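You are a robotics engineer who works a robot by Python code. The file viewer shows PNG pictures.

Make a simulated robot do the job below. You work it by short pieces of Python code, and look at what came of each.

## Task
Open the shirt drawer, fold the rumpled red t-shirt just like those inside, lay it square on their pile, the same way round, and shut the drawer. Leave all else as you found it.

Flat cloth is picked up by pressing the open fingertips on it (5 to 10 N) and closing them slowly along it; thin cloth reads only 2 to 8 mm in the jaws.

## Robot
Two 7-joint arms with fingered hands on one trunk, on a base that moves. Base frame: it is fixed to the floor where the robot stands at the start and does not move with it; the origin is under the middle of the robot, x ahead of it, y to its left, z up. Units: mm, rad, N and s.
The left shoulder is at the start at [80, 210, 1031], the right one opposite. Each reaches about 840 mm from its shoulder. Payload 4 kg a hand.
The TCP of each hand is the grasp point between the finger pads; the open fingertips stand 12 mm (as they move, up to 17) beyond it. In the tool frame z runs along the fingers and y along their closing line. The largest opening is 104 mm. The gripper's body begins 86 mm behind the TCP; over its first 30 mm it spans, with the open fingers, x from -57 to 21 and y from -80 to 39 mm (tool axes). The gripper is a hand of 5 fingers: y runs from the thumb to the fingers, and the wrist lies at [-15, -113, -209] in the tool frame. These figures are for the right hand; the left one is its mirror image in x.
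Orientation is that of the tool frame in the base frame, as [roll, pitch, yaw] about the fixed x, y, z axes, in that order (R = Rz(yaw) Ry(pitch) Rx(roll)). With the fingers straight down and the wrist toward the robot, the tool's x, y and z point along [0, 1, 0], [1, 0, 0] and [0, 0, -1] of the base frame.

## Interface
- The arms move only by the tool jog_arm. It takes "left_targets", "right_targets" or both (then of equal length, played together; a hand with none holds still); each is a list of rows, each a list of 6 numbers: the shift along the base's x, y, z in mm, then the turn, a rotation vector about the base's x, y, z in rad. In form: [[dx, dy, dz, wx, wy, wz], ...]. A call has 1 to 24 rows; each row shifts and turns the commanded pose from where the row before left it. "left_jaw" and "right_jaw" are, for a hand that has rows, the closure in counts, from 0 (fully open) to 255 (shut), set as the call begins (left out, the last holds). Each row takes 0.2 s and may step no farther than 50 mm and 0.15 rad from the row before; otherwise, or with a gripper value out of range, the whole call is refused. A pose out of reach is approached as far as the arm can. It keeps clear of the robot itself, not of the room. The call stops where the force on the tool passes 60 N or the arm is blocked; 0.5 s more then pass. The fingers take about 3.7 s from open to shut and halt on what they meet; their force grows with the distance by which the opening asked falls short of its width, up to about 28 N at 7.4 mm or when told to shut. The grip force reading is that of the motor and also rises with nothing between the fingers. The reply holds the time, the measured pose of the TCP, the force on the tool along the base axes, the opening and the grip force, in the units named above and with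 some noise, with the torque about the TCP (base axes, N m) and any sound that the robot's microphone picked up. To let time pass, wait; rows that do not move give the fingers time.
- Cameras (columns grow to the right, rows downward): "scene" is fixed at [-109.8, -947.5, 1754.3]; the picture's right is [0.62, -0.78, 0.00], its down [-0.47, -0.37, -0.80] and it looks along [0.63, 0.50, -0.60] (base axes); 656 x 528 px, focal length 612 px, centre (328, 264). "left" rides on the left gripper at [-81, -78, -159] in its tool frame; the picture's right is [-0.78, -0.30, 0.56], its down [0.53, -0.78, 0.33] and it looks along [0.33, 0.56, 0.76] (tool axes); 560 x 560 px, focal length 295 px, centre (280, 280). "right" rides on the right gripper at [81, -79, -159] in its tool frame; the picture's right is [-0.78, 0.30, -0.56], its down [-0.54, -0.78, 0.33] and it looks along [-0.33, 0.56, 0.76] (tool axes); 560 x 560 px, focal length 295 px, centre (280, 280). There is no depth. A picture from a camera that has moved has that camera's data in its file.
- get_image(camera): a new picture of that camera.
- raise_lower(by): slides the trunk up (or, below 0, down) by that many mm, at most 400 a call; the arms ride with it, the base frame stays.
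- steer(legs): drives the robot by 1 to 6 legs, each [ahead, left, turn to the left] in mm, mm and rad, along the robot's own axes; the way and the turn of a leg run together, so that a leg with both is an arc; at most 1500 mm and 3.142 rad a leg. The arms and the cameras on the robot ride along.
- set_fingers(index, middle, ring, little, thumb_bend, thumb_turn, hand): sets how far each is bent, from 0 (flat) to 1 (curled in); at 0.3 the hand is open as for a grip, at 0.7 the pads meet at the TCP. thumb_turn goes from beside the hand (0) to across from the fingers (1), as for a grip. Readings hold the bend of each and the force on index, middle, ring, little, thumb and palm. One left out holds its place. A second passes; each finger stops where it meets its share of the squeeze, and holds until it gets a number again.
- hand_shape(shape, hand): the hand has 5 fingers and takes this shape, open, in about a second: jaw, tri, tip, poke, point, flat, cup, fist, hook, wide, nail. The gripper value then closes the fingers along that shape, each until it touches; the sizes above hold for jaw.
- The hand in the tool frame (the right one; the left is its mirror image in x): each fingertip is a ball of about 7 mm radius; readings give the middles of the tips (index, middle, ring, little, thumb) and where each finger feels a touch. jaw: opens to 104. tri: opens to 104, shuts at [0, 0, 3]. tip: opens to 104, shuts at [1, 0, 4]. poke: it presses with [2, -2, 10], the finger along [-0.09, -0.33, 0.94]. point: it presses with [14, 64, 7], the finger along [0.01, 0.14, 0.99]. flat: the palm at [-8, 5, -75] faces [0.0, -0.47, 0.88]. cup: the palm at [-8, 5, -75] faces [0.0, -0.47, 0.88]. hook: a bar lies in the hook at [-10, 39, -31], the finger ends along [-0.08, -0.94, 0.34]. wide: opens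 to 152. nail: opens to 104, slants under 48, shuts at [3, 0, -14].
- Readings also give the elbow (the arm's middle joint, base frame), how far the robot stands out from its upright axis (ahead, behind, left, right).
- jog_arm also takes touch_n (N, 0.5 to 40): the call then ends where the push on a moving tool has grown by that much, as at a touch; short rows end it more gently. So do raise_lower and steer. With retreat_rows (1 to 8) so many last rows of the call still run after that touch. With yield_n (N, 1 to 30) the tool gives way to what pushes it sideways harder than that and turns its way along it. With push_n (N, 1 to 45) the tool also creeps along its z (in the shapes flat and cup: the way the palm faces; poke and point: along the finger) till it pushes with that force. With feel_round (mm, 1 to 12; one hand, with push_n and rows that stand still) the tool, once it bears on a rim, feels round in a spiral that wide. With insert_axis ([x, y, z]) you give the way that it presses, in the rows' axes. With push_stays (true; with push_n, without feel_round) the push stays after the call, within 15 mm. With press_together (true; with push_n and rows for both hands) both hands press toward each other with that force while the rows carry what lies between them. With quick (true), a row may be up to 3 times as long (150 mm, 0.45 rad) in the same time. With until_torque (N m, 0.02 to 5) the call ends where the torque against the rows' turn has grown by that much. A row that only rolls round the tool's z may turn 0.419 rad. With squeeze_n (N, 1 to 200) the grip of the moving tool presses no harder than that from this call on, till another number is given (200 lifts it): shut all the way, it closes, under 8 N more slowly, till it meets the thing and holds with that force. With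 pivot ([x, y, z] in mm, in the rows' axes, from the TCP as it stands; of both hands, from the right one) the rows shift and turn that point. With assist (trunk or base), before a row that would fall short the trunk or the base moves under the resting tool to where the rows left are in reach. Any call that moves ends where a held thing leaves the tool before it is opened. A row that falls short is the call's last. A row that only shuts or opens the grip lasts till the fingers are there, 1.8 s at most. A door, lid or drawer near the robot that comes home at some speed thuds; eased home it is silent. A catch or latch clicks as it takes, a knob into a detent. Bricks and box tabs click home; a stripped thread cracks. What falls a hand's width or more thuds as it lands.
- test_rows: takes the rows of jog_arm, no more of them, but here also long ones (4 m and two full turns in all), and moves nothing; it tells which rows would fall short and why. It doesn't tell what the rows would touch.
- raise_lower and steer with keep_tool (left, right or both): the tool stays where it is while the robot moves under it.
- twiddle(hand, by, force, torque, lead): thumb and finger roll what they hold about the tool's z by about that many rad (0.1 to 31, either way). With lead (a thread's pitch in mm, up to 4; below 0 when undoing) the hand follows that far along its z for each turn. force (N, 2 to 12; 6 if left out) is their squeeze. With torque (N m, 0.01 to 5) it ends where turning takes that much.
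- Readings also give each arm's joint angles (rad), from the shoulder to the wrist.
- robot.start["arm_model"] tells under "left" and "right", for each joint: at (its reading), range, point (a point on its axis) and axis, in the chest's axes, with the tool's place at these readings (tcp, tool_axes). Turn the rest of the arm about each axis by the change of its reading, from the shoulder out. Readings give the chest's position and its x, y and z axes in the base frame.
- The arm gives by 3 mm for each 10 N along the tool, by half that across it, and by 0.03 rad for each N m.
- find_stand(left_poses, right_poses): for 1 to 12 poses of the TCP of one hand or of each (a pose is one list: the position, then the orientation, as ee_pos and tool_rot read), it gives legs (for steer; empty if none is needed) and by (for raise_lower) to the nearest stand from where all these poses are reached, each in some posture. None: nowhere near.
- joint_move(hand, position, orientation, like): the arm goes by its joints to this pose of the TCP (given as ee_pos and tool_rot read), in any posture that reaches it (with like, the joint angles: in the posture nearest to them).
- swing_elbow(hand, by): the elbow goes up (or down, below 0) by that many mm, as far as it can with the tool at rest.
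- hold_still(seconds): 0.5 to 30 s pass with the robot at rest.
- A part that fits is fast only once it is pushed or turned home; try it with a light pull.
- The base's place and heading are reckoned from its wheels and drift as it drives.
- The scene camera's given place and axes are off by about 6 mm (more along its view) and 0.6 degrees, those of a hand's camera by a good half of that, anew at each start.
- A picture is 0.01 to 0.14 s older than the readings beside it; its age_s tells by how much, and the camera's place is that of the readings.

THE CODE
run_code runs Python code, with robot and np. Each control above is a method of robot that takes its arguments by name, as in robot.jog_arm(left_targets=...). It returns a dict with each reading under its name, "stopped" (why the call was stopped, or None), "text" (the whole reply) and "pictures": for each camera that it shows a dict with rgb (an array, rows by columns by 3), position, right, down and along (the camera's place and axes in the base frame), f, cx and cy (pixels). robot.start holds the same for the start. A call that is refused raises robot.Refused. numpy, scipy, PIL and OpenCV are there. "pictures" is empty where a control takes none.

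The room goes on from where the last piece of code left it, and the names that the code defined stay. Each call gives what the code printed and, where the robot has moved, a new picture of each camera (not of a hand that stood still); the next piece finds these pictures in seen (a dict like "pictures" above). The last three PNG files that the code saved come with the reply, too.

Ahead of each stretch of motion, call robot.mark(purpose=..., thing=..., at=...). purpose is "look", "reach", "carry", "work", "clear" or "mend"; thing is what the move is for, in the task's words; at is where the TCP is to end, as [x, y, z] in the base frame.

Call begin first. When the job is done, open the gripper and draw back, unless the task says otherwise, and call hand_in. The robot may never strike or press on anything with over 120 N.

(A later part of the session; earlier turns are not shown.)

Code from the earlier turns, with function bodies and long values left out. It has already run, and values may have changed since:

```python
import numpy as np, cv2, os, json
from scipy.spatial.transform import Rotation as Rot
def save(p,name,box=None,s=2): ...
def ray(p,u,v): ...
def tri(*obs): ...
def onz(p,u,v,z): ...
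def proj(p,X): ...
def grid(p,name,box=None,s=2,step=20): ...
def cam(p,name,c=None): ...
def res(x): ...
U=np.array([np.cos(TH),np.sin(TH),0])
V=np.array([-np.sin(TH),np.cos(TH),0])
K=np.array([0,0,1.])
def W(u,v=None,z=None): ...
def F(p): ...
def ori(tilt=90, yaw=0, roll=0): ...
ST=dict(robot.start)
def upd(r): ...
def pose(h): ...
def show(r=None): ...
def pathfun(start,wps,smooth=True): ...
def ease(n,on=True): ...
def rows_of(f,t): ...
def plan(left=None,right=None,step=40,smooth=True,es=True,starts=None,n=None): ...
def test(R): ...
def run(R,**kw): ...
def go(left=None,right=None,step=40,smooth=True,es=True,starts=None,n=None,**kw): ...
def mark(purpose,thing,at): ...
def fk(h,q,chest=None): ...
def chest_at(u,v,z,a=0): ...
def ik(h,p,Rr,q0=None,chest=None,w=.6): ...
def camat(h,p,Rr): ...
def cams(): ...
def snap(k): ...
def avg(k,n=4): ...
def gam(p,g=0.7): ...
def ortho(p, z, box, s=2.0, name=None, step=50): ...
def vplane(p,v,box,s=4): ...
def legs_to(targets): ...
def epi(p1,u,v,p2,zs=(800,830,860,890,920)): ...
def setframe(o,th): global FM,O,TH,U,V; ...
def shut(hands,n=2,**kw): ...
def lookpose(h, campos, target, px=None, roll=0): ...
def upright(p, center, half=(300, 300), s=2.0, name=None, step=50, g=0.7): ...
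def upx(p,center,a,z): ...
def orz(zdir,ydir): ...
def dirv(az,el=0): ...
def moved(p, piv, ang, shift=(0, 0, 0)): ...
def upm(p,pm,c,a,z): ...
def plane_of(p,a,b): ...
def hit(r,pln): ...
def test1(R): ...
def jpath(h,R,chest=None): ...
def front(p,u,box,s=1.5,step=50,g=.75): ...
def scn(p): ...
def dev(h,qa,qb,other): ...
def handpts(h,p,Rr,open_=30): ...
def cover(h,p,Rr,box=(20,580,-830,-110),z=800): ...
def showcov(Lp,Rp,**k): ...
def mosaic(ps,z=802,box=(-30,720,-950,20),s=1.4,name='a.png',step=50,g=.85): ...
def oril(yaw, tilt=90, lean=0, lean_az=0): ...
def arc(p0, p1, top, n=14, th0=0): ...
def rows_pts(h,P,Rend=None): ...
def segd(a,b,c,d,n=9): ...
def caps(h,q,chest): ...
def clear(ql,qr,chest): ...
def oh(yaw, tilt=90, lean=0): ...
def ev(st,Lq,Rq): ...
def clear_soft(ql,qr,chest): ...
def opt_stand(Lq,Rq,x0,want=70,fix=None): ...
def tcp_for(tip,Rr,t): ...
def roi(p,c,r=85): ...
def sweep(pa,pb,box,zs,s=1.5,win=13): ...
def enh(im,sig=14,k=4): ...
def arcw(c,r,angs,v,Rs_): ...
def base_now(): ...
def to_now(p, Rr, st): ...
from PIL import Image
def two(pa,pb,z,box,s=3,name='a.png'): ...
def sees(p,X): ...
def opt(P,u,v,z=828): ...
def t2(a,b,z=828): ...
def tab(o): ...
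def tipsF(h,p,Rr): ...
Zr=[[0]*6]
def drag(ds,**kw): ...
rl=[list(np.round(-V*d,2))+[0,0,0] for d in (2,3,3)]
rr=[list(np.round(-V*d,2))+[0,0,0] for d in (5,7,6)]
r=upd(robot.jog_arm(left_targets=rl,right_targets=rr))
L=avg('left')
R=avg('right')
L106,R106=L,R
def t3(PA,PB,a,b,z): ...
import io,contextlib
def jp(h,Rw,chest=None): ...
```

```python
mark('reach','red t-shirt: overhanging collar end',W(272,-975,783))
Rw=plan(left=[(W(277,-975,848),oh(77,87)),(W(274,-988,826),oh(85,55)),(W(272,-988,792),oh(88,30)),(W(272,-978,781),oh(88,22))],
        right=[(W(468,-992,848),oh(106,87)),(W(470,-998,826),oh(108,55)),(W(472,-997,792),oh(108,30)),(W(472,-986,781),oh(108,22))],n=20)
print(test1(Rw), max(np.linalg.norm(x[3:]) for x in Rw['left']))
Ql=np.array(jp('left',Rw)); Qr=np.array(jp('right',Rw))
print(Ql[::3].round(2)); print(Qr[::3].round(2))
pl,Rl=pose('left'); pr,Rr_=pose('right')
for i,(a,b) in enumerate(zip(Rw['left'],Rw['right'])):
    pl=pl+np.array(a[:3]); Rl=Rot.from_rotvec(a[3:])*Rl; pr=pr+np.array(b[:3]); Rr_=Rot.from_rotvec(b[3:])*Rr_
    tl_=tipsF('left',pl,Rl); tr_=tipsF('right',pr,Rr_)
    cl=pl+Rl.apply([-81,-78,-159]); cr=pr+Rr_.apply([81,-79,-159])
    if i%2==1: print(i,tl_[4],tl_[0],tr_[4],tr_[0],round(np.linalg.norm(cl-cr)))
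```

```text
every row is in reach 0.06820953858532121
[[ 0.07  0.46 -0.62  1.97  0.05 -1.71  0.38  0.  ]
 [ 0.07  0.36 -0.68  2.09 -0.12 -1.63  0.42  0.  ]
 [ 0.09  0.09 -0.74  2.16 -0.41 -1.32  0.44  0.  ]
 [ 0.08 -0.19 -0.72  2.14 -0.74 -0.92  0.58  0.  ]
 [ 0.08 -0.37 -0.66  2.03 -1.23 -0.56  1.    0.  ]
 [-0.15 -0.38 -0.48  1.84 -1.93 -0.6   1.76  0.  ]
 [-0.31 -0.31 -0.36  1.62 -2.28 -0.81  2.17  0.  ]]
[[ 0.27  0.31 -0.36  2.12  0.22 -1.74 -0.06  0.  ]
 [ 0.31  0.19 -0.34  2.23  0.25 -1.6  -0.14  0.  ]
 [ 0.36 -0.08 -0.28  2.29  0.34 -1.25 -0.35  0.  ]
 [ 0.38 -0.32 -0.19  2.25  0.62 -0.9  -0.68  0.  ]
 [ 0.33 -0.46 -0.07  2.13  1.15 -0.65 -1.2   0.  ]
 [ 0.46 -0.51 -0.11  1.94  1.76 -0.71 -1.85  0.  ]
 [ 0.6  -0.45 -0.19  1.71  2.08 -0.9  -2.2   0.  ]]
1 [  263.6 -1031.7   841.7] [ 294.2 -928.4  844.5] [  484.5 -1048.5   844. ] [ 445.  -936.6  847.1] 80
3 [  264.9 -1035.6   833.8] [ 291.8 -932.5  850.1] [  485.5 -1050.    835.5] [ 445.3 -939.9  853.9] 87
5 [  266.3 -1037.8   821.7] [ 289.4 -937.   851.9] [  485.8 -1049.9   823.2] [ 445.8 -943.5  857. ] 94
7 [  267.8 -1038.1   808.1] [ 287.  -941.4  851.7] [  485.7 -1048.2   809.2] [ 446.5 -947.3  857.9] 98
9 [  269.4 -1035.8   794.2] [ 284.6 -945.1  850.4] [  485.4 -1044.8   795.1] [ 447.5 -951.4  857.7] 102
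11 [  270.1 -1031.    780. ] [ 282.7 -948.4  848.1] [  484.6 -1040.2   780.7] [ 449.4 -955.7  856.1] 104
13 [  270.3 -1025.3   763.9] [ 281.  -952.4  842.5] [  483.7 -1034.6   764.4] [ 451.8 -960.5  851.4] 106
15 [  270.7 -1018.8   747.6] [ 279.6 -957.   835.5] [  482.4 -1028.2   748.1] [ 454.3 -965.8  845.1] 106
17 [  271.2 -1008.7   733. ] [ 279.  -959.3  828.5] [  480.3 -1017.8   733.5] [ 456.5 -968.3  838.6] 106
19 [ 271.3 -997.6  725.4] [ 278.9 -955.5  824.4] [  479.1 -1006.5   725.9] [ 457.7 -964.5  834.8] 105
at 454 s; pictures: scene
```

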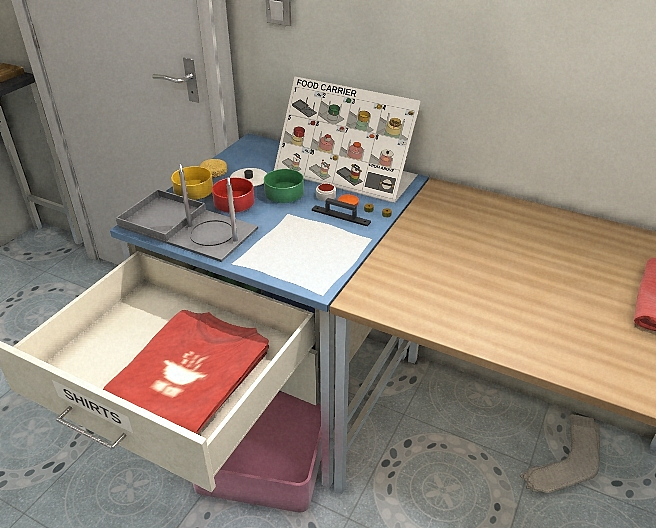

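```python
Rw=plan(left=[(W(277,-975,848),oh(77,87)),(W(274,-988,829),oh(85,55)),(W(272,-988,798),oh(88,30)),(W(272,-980,788),oh(88,22))],
        right=[(W(468,-992,848),oh(106,87)),(W(470,-998,827),oh(108,55)),(W(472,-997,795),oh(108,30)),(W(472,-988,785),oh(108,22))],n=19)
r=run(Rw); show(r)
print(tipsF('left',*pose('left'))); print(tipsF('right',*pose('right')))
L=avg('left'); R=avg('right'); L107,R107=L,R
save(L,'l.png',s=1.8); save(R,'r.png',s=1.8)
```

```text
stopped: None
left F [ 272.6 -981.4  786. ] force [-0.8 -3.  -0.4] w 103.7 ff [0.0, 0.0, 0.0, 0.0, 0.0, 0.0] elbow [   66. -1451.   815.] q [-0.24 -0.32 -0.41  1.62 -2.35 -0.8   2.22]
right F [ 472.3 -987.9  785.2] force [-3.1  1.1  0. ] w 98.3 ff [0.1, 0.0, 0.1, 0.0, 0.0, 0.1] elbow [  450. -1480.   832.] q [ 0.51 -0.45 -0.15  1.7   2.17 -0.88 -2.24]
base [  313. -1429.] 1.55 chest z 1094.1 t 457.9
[[  279.   -956.1   839.1]
 [  262.2  -954.3   839.4]
 [  246.4  -958.    841. ]
 [  230.8  -975.9   845.2]
 [  271.7 -1001.4   730.6]]
[[  458.6  -966.1   839. ]
 [  475.6  -959.    837.7]
 [  491.6  -957.9   840.7]
 [  513.3  -971.1   844.9]
 [  478.8 -1008.7   730.1]]
at 458 s; pictures: scene, right, left, l.png, r.png
```

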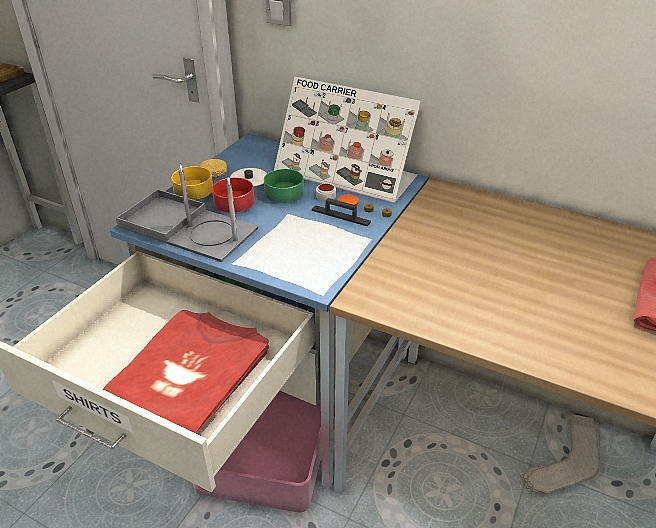

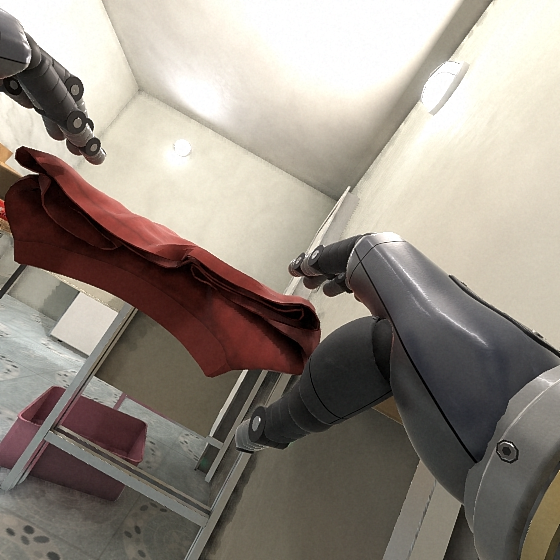

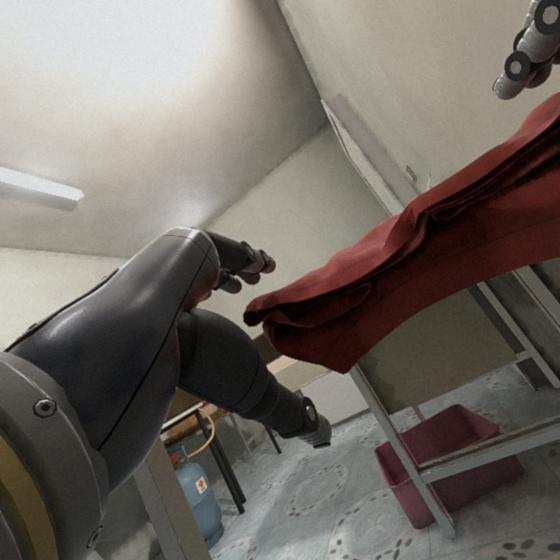

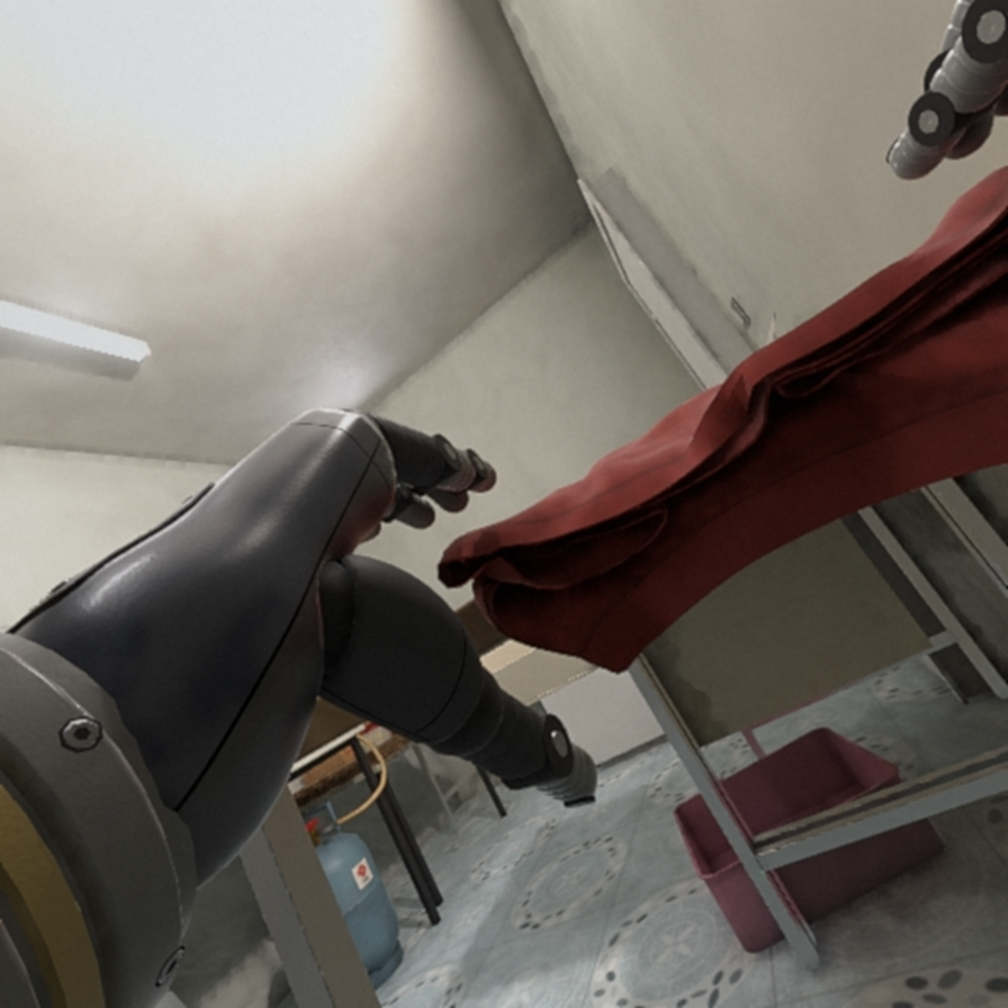

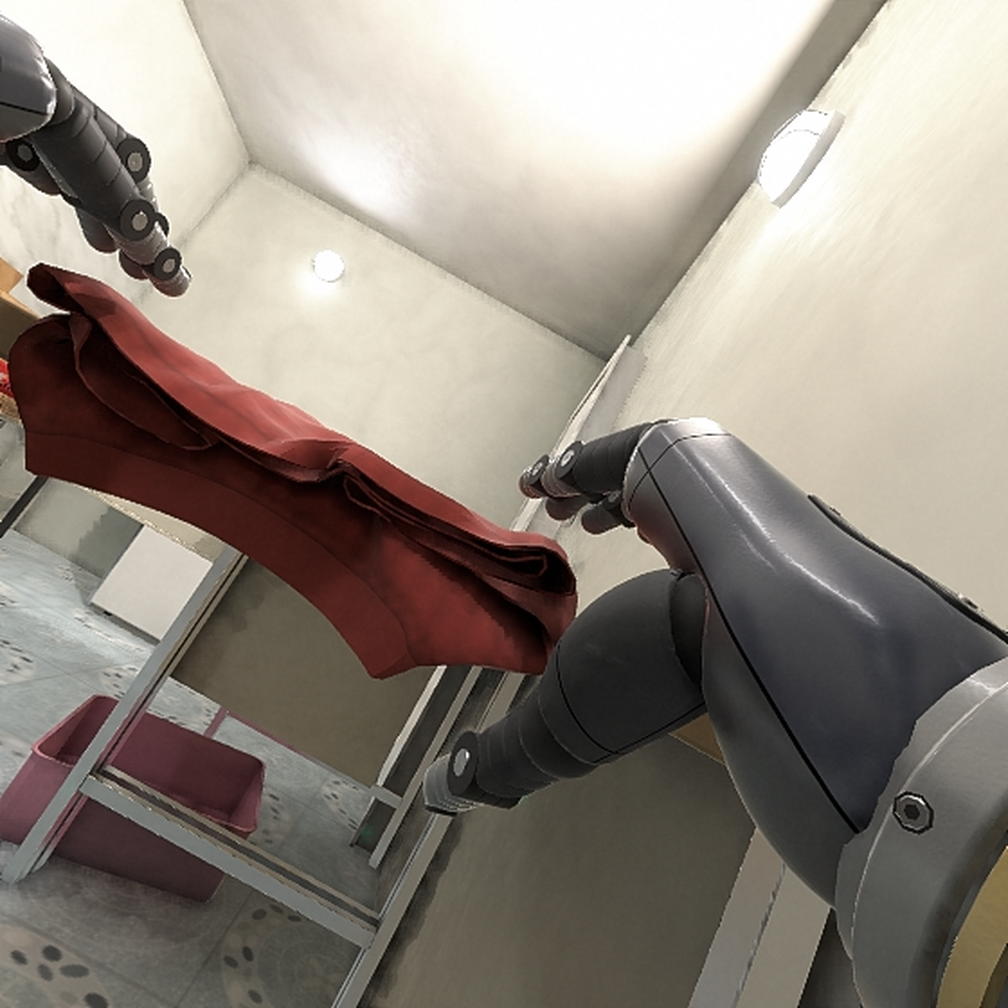

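```python
def T(*obs):
    X=tri(*obs); X=X[0] if isinstance(X,tuple) else X
    return F(X).round(1)
s=1.8
for nm,a,b in [('hem near corner',(447,570),(35,277)),('near shoulder',(490,625),(8,365)),('neck near',(625,672),(28,473)),('flap corner',(668,513),(215,443)),('kink',(775,392),(340,466))]:
    print(nm,T((L107,a[0]/s,a[1]/s),(R107,b[0]/s,b[1]/s)))
p=proj(R106,W(433,-1014,810)); print('neck far',T((R106,p[0],p[1]),(R107,377/s,678/s)))
p=proj(R106,W(486,-1003,810)); print('far shoulder',T((R106,p[0],p[1]),(R107,540/s,673/s)))
p=proj(R106,W(496,-964,810)); print('far hem corner',T((R106,p[0],p[1]),(R107,565/s,560/s)))
def front(P,name,v=-960,box=(220,540,720,860),sc=3):
    us=np.arange(box[0],box[1],1/sc); zs=np.arange(box[3],box[2],-1/sc)
    UU,ZZ=np.meshgrid(us,zs)
    X=W(0,v,0)[None,None,:]+UU[...,None]*U+ZZ[...,None]*K
    d=X-np.array(P['position']); z=d@np.array(P['along'])
    a=(P['cx']+P['f']*(d@np.array(P['right']))/z).astype(np.float32); b=(P['cy']+P['f']*(d@np.array(P['down']))/z).astype(np.float32)
    im=cv2.remap(np.ascontiguousarray(P['rgb']).astype(np.uint8),a,b,cv2.INTER_CUBIC)
    im=(255*(im/255.)**0.7).astype(np.uint8)
    for u in range(box[0],box[1],20):
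        cv2.putText(im,str(u),(int((u-box[0])*sc)-12,12),0,0.4,(255,255,0),1)
        for z_ in range(box[2],box[3],20): cv2.circle(im,(int((u-box[0])*sc),int((box[3]-z_)*sc)),1,(0,255,255),-1)
    for z_ in range(box[2],box[3],20): cv2.putText(im,str(z_),(0,int((box[3]-z_)*sc)+4),0,0.4,(255,255,0),1)
    return im
Image.fromarray(np.vstack([front(L107,'',-972),front(R107,'',-972)])).save('a.png')
```

```text
hem near corner [ 257.6 -977.8  806.9]
near shoulder [ 253.7 -957.8  777.9]
neck near [ 295.9 -970.4  743.8]
flap corner [ 337.  -956.1  785.5]
kink [ 387.5 -966.6  801.1]
neck far [ 443.5 -986.3  743.5]
far shoulder [ 498.1 -985.   773.4]
far hem corner [ 488.6 -968.8  816.8]
at 458 s; pictures: a.png
```

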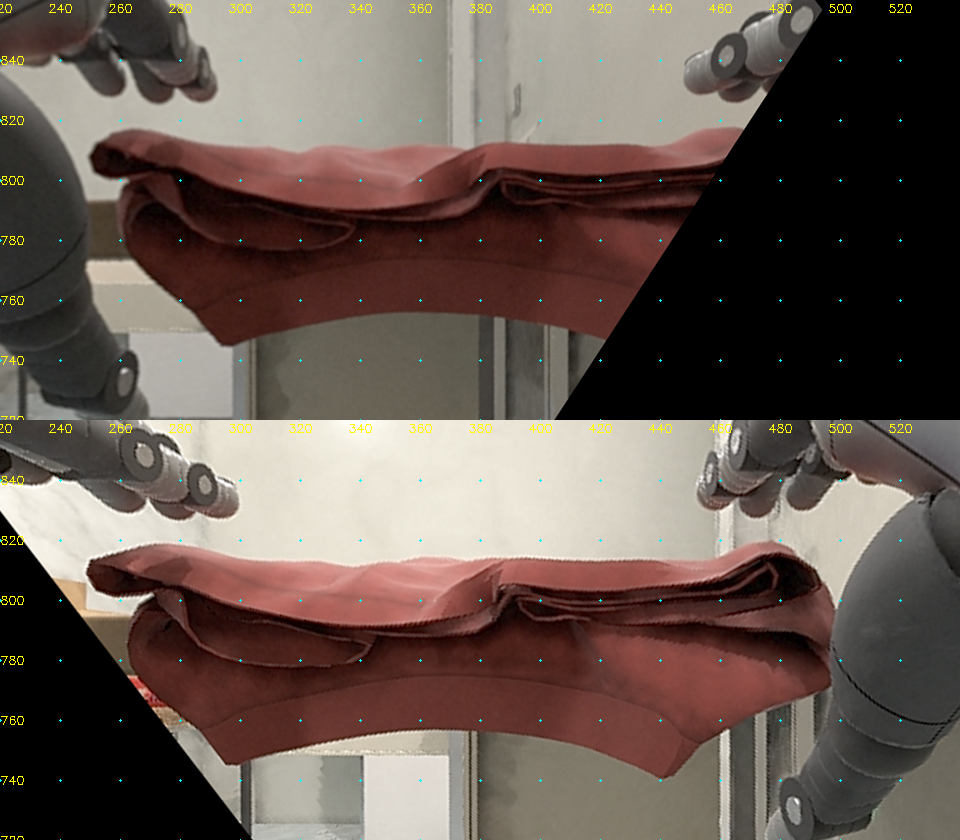

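```python
mark('reach','red t-shirt: grip both collar-end corners',W(276,-947,806))
oL,oR=oh(88,22),oh(108,22)
r=go(left=[(W(276,-932,785),oL)],right=[(W(466,-936,785),oR)],n=5); show(r)
print(tipsF('left',*pose('left'))[[0,4]]); print(tipsF('right',*pose('right'))[[0,4]])
L=avg('left'); R=avg('right')
save(L,'l.png',box=(150,150,480,480),s=2.8); save(R,'r.png',box=(80,150,410,480),s=2.8)
```

```text
stopped: None
left F [ 275.7 -931.5  785.3] force [-0.9 -2.6 -1.9] w 103.7 ff [0.0, 0.0, 0.0, 0.0, 0.0, 0.0] elbow [   79. -1409.   801.] q [-0.21 -0.17 -0.39  1.52 -2.29 -0.76  2.21]
right F [ 465.5 -936.7  784.2] force [-2.   1.3 -0.6] w 98.3 ff [0.0, 0.1, 0.1, 0.0, 0.1, 0.0] elbow [  473. -1443.   812.] q [ 0.52 -0.28 -0.26  1.6   2.19 -0.77 -2.26]
base [  313. -1429.] 1.55 chest z 1094.1 t 459.4
[[ 281.7 -906.7  838.6]
 [ 275.2 -951.1  729.7]]
[[ 450.8 -915.2  837.9]
 [ 473.  -957.3  729.2]]
at 459 s; pictures: scene, right, left, l.png, r.png
```

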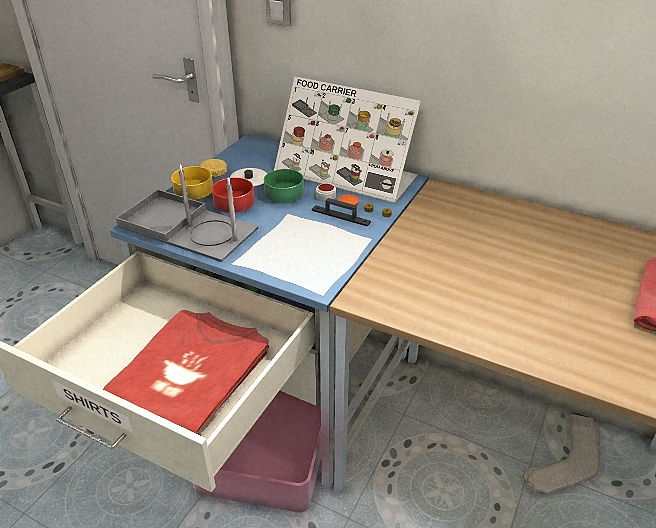

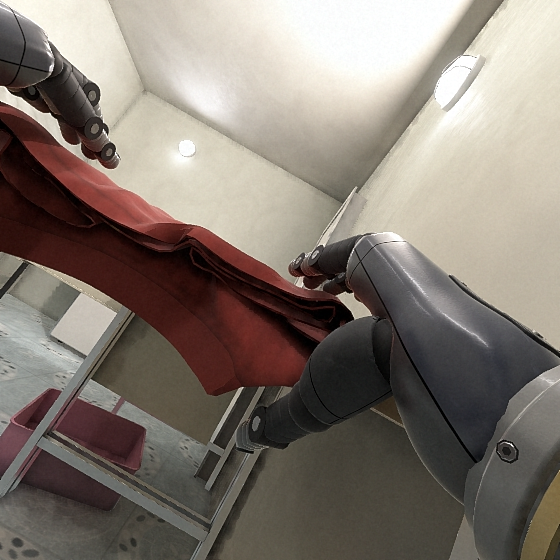

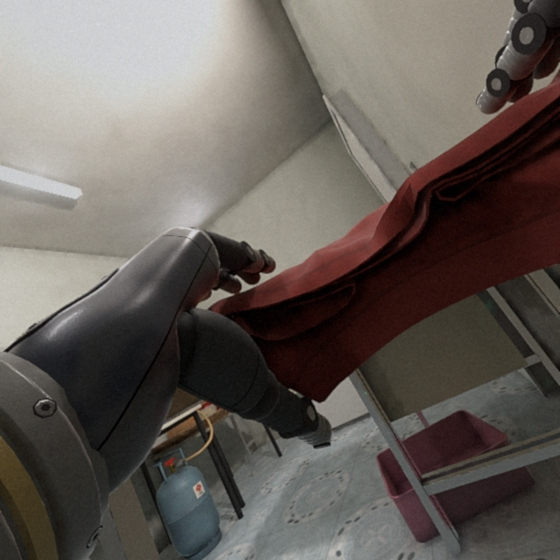

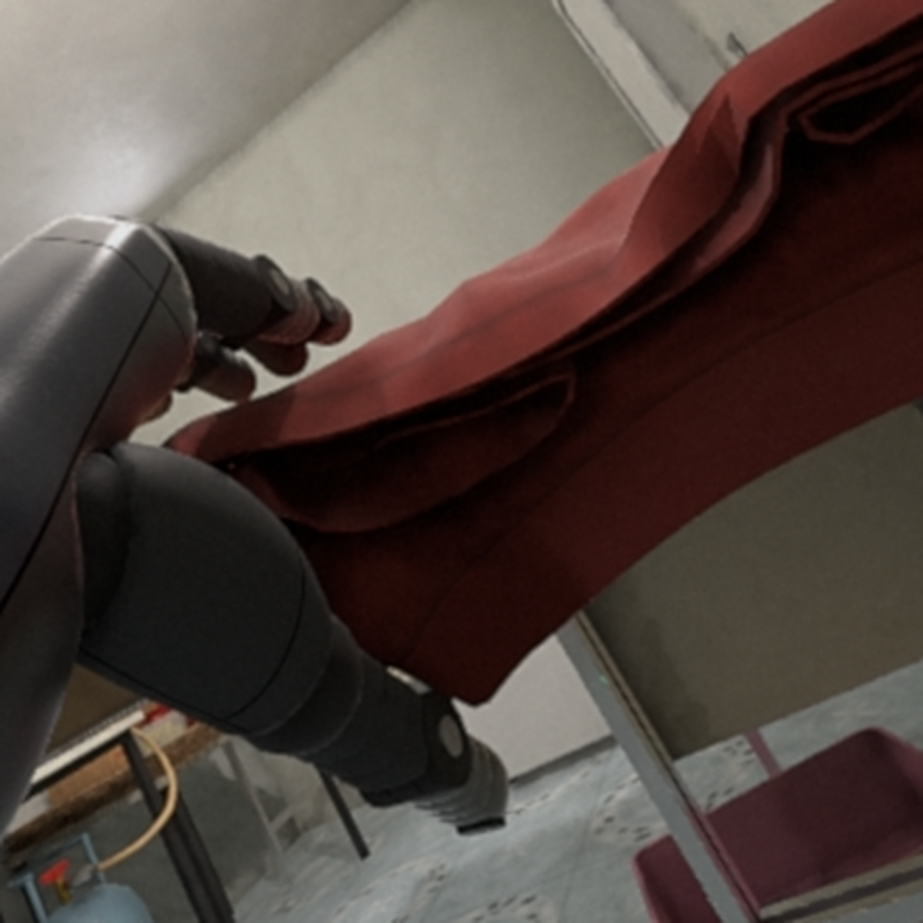

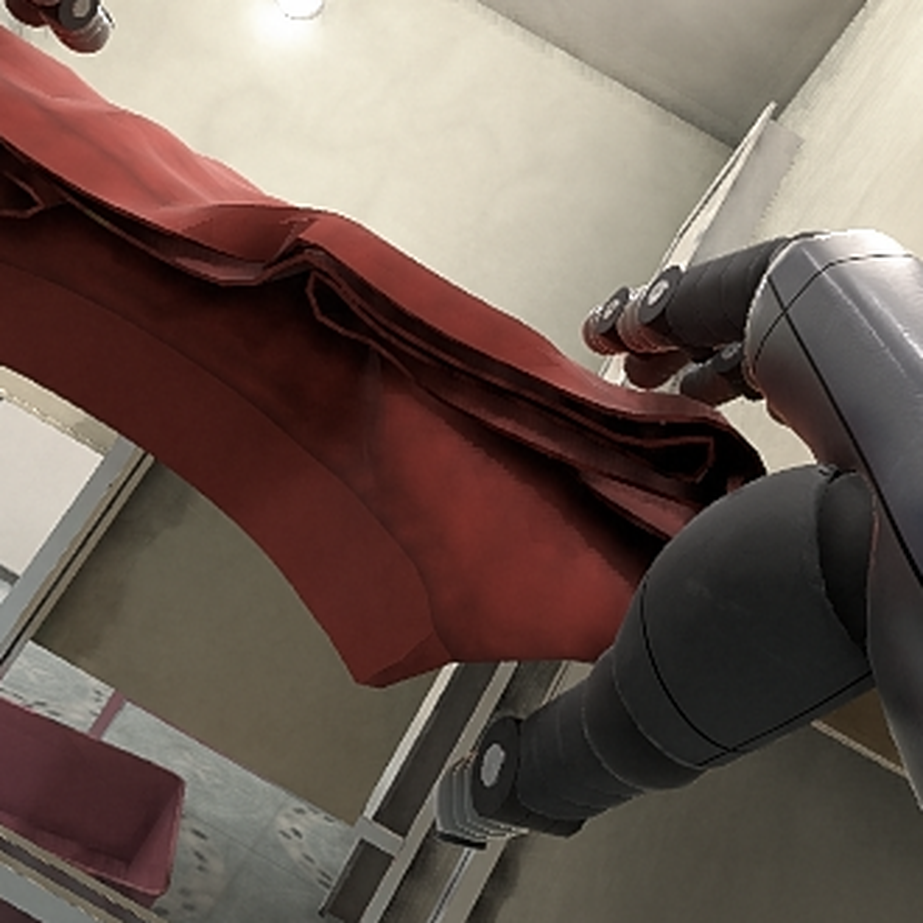

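```python
def rows_from(pts):
    pts=np.array(pts,float); d=np.diff(pts,axis=0)
    return [list(np.round(x[0]*U+x[1]*V+x[2]*K,2))+[0,0,0] for x in d]
t=np.arange(0,13)*0.2
zl=np.interp(t,[0,2.3],[0,30])
vl=np.interp(t,[0,0.4,1.4,2.3],[0,0,-18,-23]); vr=np.interp(t,[0,1.2,2.3],[0,-21,-26]); ur=np.interp(t,[0,2.3],[0,2])
r=upd(robot.jog_arm(left_targets=rows_from(np.c_[0*t,vl,zl]),right_targets=rows_from(np.c_[ur,vr,zl]),left_jaw=160,right_jaw=160)); show(r)
print(tipsF('left',*pose('left'))[[0,1,4]]); print(tipsF('right',*pose('right'))[[0,1,4]])
L=avg('left'); R=avg('right'); L108,R108=L,R
save(gam(L),'l.png',box=(150,170,480,500),s=2.8); save(gam(R),'r.png',box=(80,170,410,500),s=2.8)
Image.fromarray(np.vstack([front(L,'',-975),front(R,'',-975)])).save('a.png')
```

```text
stopped: None
left F [ 275.2 -954.2  814.7] force [ 0.  -1.6  1. ] w 17.9 ff [0.0, 0.1, 0.0, 0.0, 0.0, 0.1] elbow [   73. -1431.   808.] q [-0.22 -0.25 -0.42  1.66 -2.24 -0.73  2.1 ]
right F [ 467.1 -962.3  814.1] force [-3.2  1.3 -0.6] w 21.8 ff [0.1, 0.1, 0.0, 0.1, 0.0, 0.0] elbow [  462. -1467.   823.] q [ 0.49 -0.38 -0.2   1.76  2.1  -0.77 -2.15]
base [  313. -1429.] 1.55 chest z 1094.1 t 462.3
[[ 281.3 -945.8  826.4]
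 [ 264.1 -944.7  828.6]
 [ 274.5 -958.4  797.8]]
[[ 458.9 -955.6  828.3]
 [ 473.8 -949.3  828.7]
 [ 468.7 -966.3  797.6]]
at 462 s; pictures: scene, right, left, l.png, r.png, a.png
```

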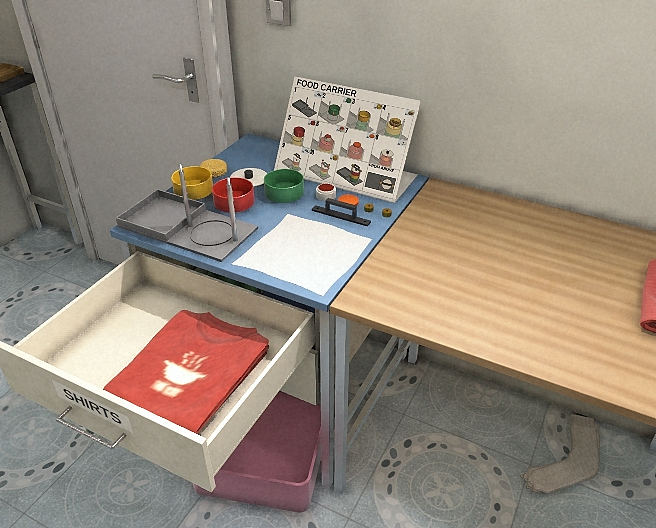

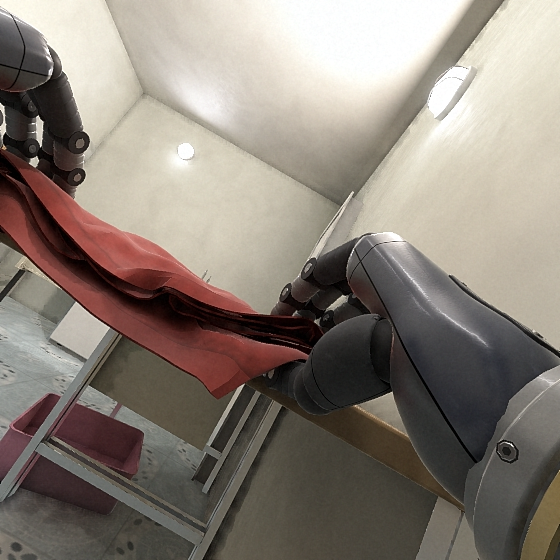

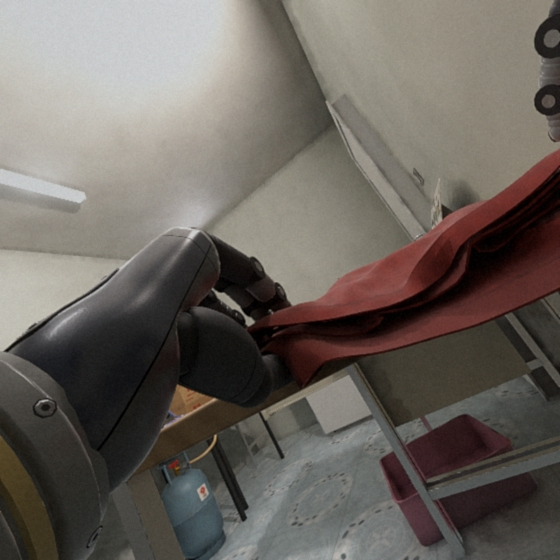

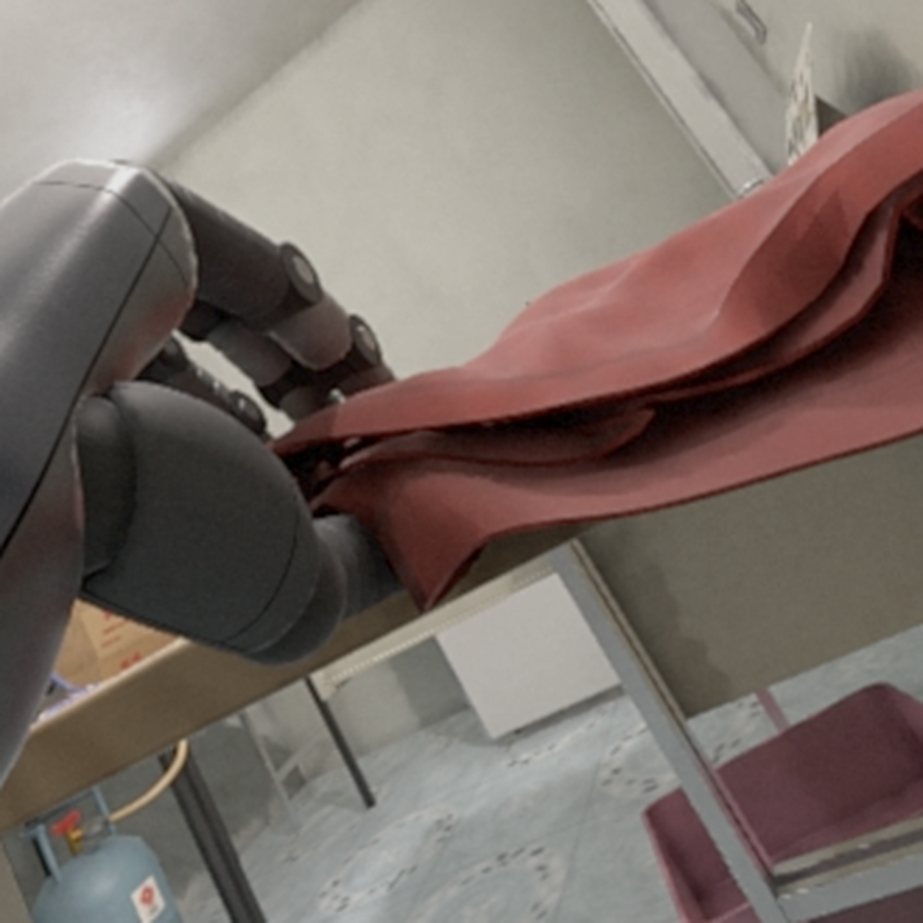

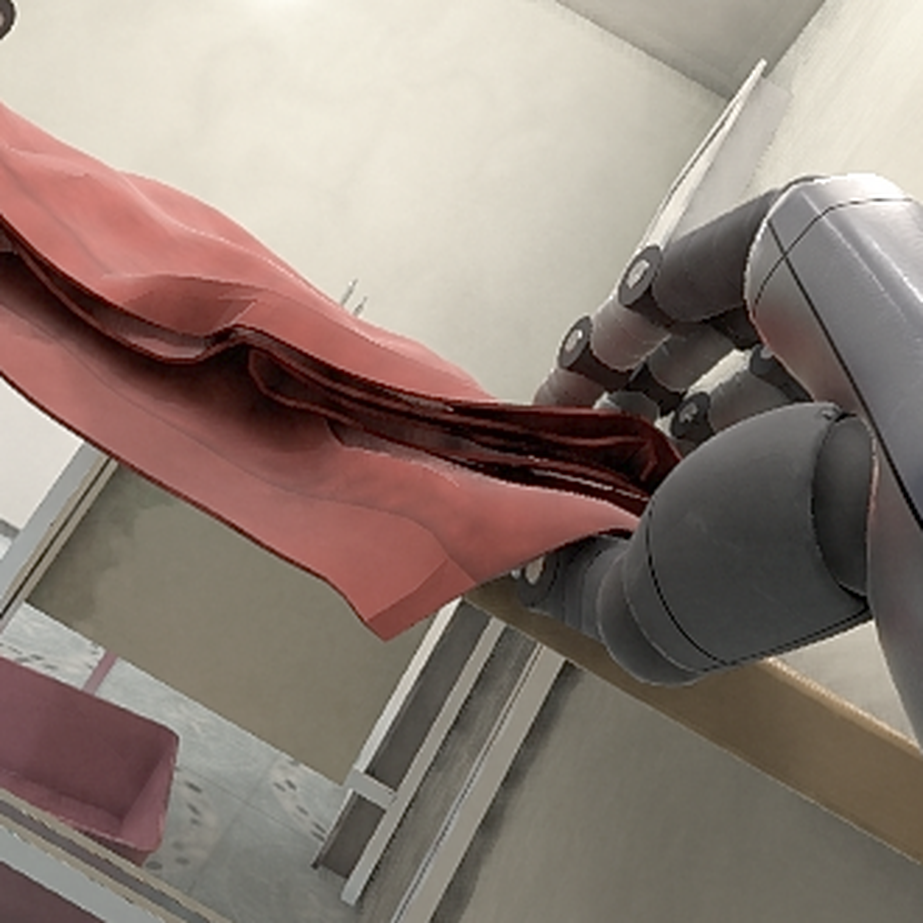

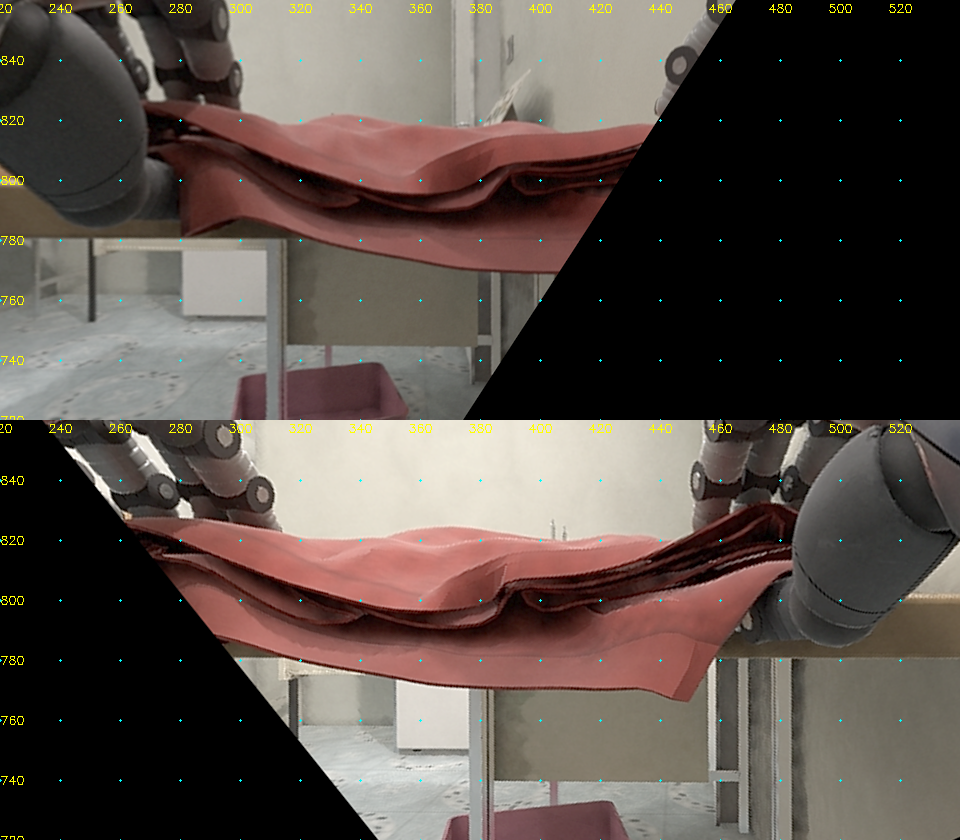

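```python
lp=lambda a,b:(L108,150+a/2.8,170+b/2.8)
rp=lambda a,b:(R108,80+a/2.8,170+b/2.8)
print('kink',T(lp(897,203),rp(245,335)))
print('flap corner',T(lp(653,412),(R108,*proj(R108,W(341,-975,796)))))
def onu(P,a,b,u):
    c=F(np.array(P['position'])); X=F(onz(P,a,b,c[2]+50)); d=X-c
    return (c+d*(u-c[0])/d[0]).round(1)
print('neck near',onu(L108,302.9,386.8,293),' neck far',onu(R108,80+388/2.8,170+638/2.8,445))
print('far hem corner',onu(R108,80+635/2.8,170+412/2.8,484), 'near hem',onu(L108,150+275/2.8,170+445/2.8,262))
print(F(np.array(L108['position'])),F(np.array(R108['position'])))
S=avg('scene'); save(S,'a.png',box=(556,220,656,350),s=6)
```

```text
kink [ 390.7 -973.5  804.1]
flap corner [ 339.1 -971.7  794.5]
neck near [ 293.  -998.5  784.3]  neck far [  445.  -1073.2   786.1]
far hem corner [ 484.  -904.5  844.9] near hem [ 262.  -962.3  827.2]
[  353.84230611 -1132.58310164   800.29931925] [  441.14623641 -1155.8217789    802.27050864]
at 462 s; pictures: a.png
```

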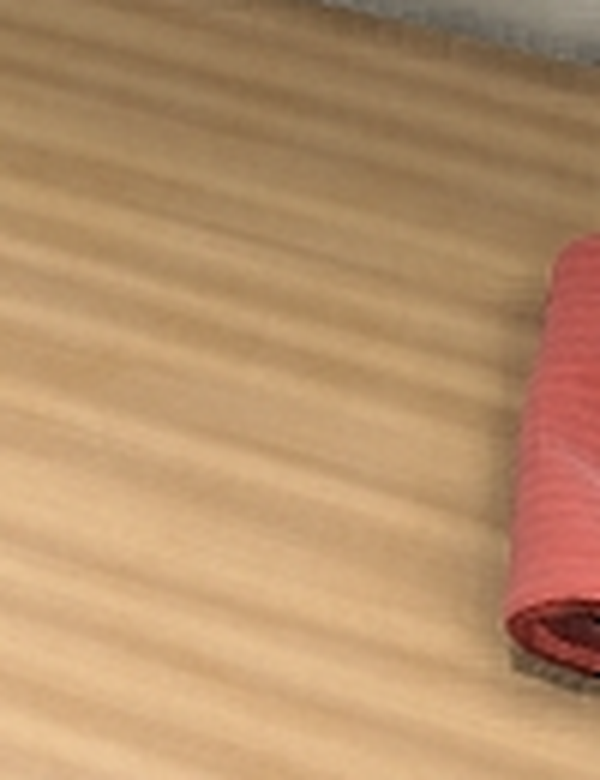

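```python
r=upd(robot.jog_arm(right_targets=rows_from([(0,0,0),(0,3,0),(0,5,0)])))
r=upd(robot.jog_arm(left_targets=rows_from([(0,0,0),(0,0,-1.5),(0,0,-3)])+Zr*5,right_targets=rows_from([(0,0,0),(0,0,-1.5),(0,0,-3)])+Zr*5,left_jaw=255,right_jaw=255)); show(r)
print(r['left_finger_force'],r['right_finger_force'])
print(tipsF('left',*pose('left'))[[0,1,2,4]]); print(tipsF('right',*pose('right'))[[0,1,2,4]])
L=avg('left'); R=avg('right'); L109,R109=L,R
save(gam(L),'l.png',box=(180,220,440,480),s=3.6); save(gam(R),'r.png',box=(120,220,380,480),s=3.6)
```

```text
stopped: None
left F [ 275.4 -954.4  813.2] force [ 0.8 -1.5  0.8] w 6.2 ff [0.0, 0.0, 0.0, 0.0, 0.0, 0.0] elbow [   73. -1430.   808.] q [-0.22 -0.25 -0.41  1.66 -2.25 -0.74  2.11]
right F [ 467.6 -957.9  812. ] force [-3.   0.7  1.7] w 8.6 ff [0.0, 0.0, 0.1, 0.0, 0.0, 0.1] elbow [  464. -1462.   821.] q [ 0.5  -0.36 -0.2   1.74  2.11 -0.77 -2.16]
base [  313. -1429.] 1.55 chest z 1094.1 t 465.1
27.7 28.5
[[ 277.1 -946.2  822.7]
 [ 263.7 -946.4  821.7]
 [ 246.9 -950.4  818.2]
 [ 274.1 -957.   806.7]]
[[ 459.  -952.   822.2]
 [ 476.2 -948.3  821. ]
 [ 492.2 -945.5  818.8]
 [ 466.2 -959.3  805.8]]
at 465 s; pictures: scene, right, left, l.png, r.png
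```

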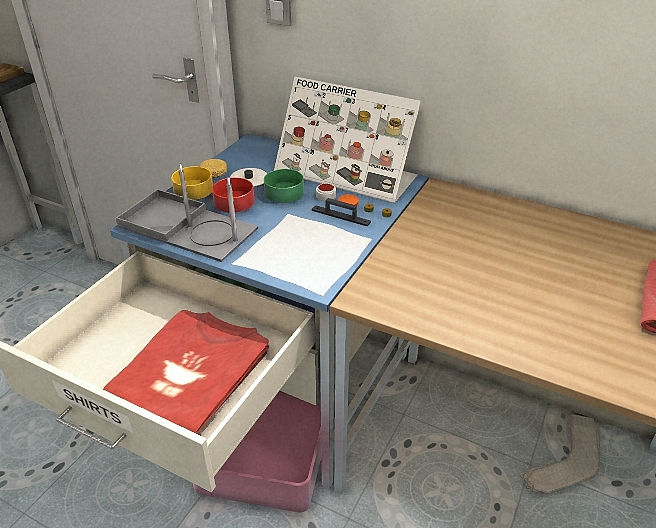

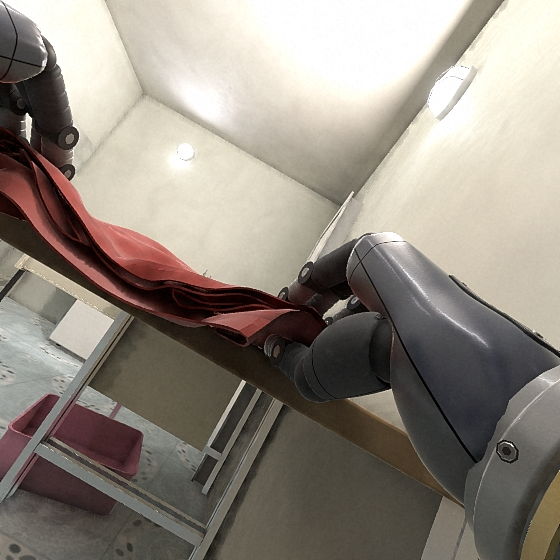

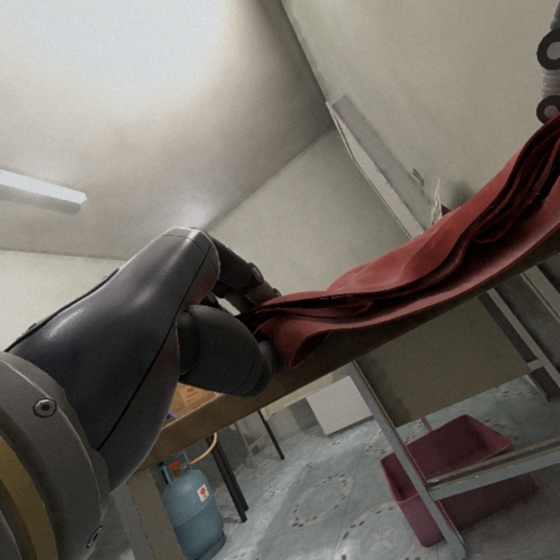

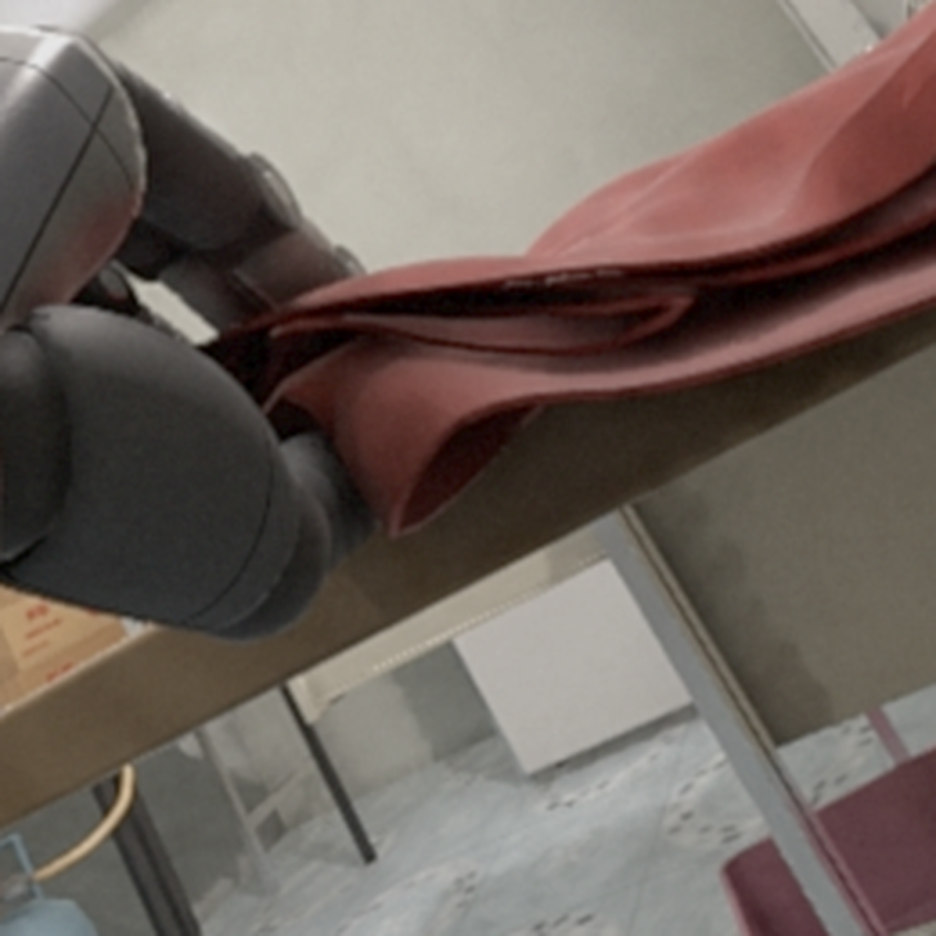

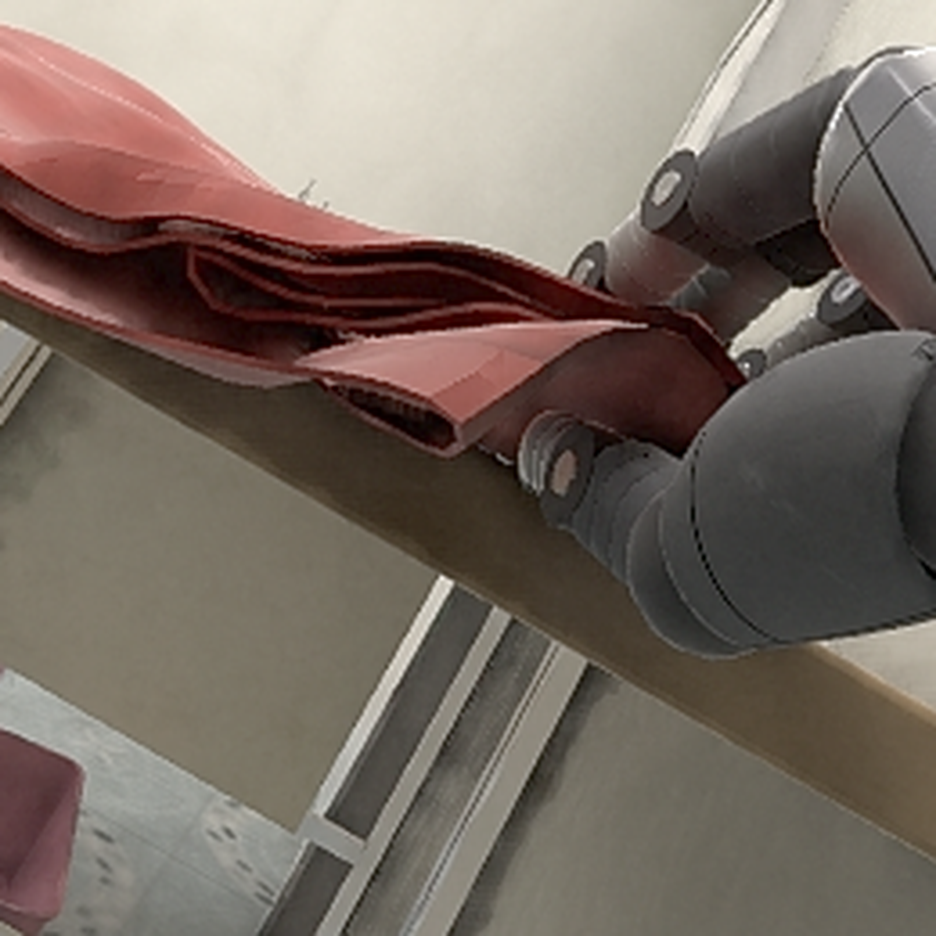

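```python
pl0,Rl0=pose('left'); pr0,Rr0=pose('right')
def pit(R0,deg,roll=0):
    return Rot.from_rotvec(np.radians(roll)*V)*Rot.from_rotvec(-np.radians(deg)*U)*R0
for Rx in (pit(Rl0,58,-7),pit(Rr0,58,-7)):
    print((Rx.as_matrix().T@np.array([U,V,K]).T).round(2))
Rw=plan(left=[(W(275,-935,852),pit(Rl0,14)),(W(274,-862,920),pit(Rl0,58,-7))],right=[(W(468,-938,852),pit(Rr0,14)),(W(469,-864,920),pit(Rr0,58,-7))],n=16)
print(test1(Rw), max(np.linalg.norm(x[3:]) for x in Rw['left']))
print(np.array(jp('left',Rw))[::3].round(2)); print(np.array(jp('right',Rw))[::3].round(2))
cl=W(274,-862,920)+pit(Rl0,58,-7).apply([-81,-78,-159]); cr=W(469,-864,920)+pit(Rr0,58,-7).apply([81,-79,-159]); print(np.linalg.norm(cl-cr))
print(ST['trunk travel left (down, up)'])
```

```text
[[-0.99  0.02 -0.15]
 [-0.01  0.98  0.18]
 [ 0.15  0.18 -0.97]]
[[-0.97 -0.17  0.15]
 [-0.14  0.97  0.17]
 [-0.17  0.15 -0.97]]
every row is in reach 0.07193464184188027
[[-0.2  -0.24 -0.43  1.69 -2.19 -0.7   2.05  0.  ]
 [-0.09 -0.17 -0.53  1.9  -1.47 -0.6   1.32  0.  ]
 [-0.09  0.04 -0.53  2.01 -0.8  -0.87  0.77  0.  ]
 [-0.09  0.33 -0.48  2.   -0.41 -1.24  0.58  0.  ]
 [-0.1   0.59 -0.38  1.87 -0.15 -1.51  0.52  0.  ]
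 [-0.11  0.75 -0.31  1.73 -0.01 -1.64  0.49  0.  ]]
[[ 0.47 -0.36 -0.2   1.77  2.06 -0.72 -2.09  0.  ]
 [ 0.38 -0.27 -0.17  1.98  1.39 -0.55 -1.32  0.  ]
 [ 0.41 -0.06 -0.27  2.09  0.67 -0.76 -0.51  0.  ]
 [ 0.34  0.25 -0.29  2.07  0.41 -1.15 -0.12  0.  ]
 [ 0.29  0.55 -0.3   1.92  0.38 -1.47  0.06  0.  ]
 [ 0.25  0.73 -0.29  1.77  0.39 -1.62  0.13  0.  ]]
98.14378053222808
[-469.0, 371.0]
at 465 s; pictures: scene
```

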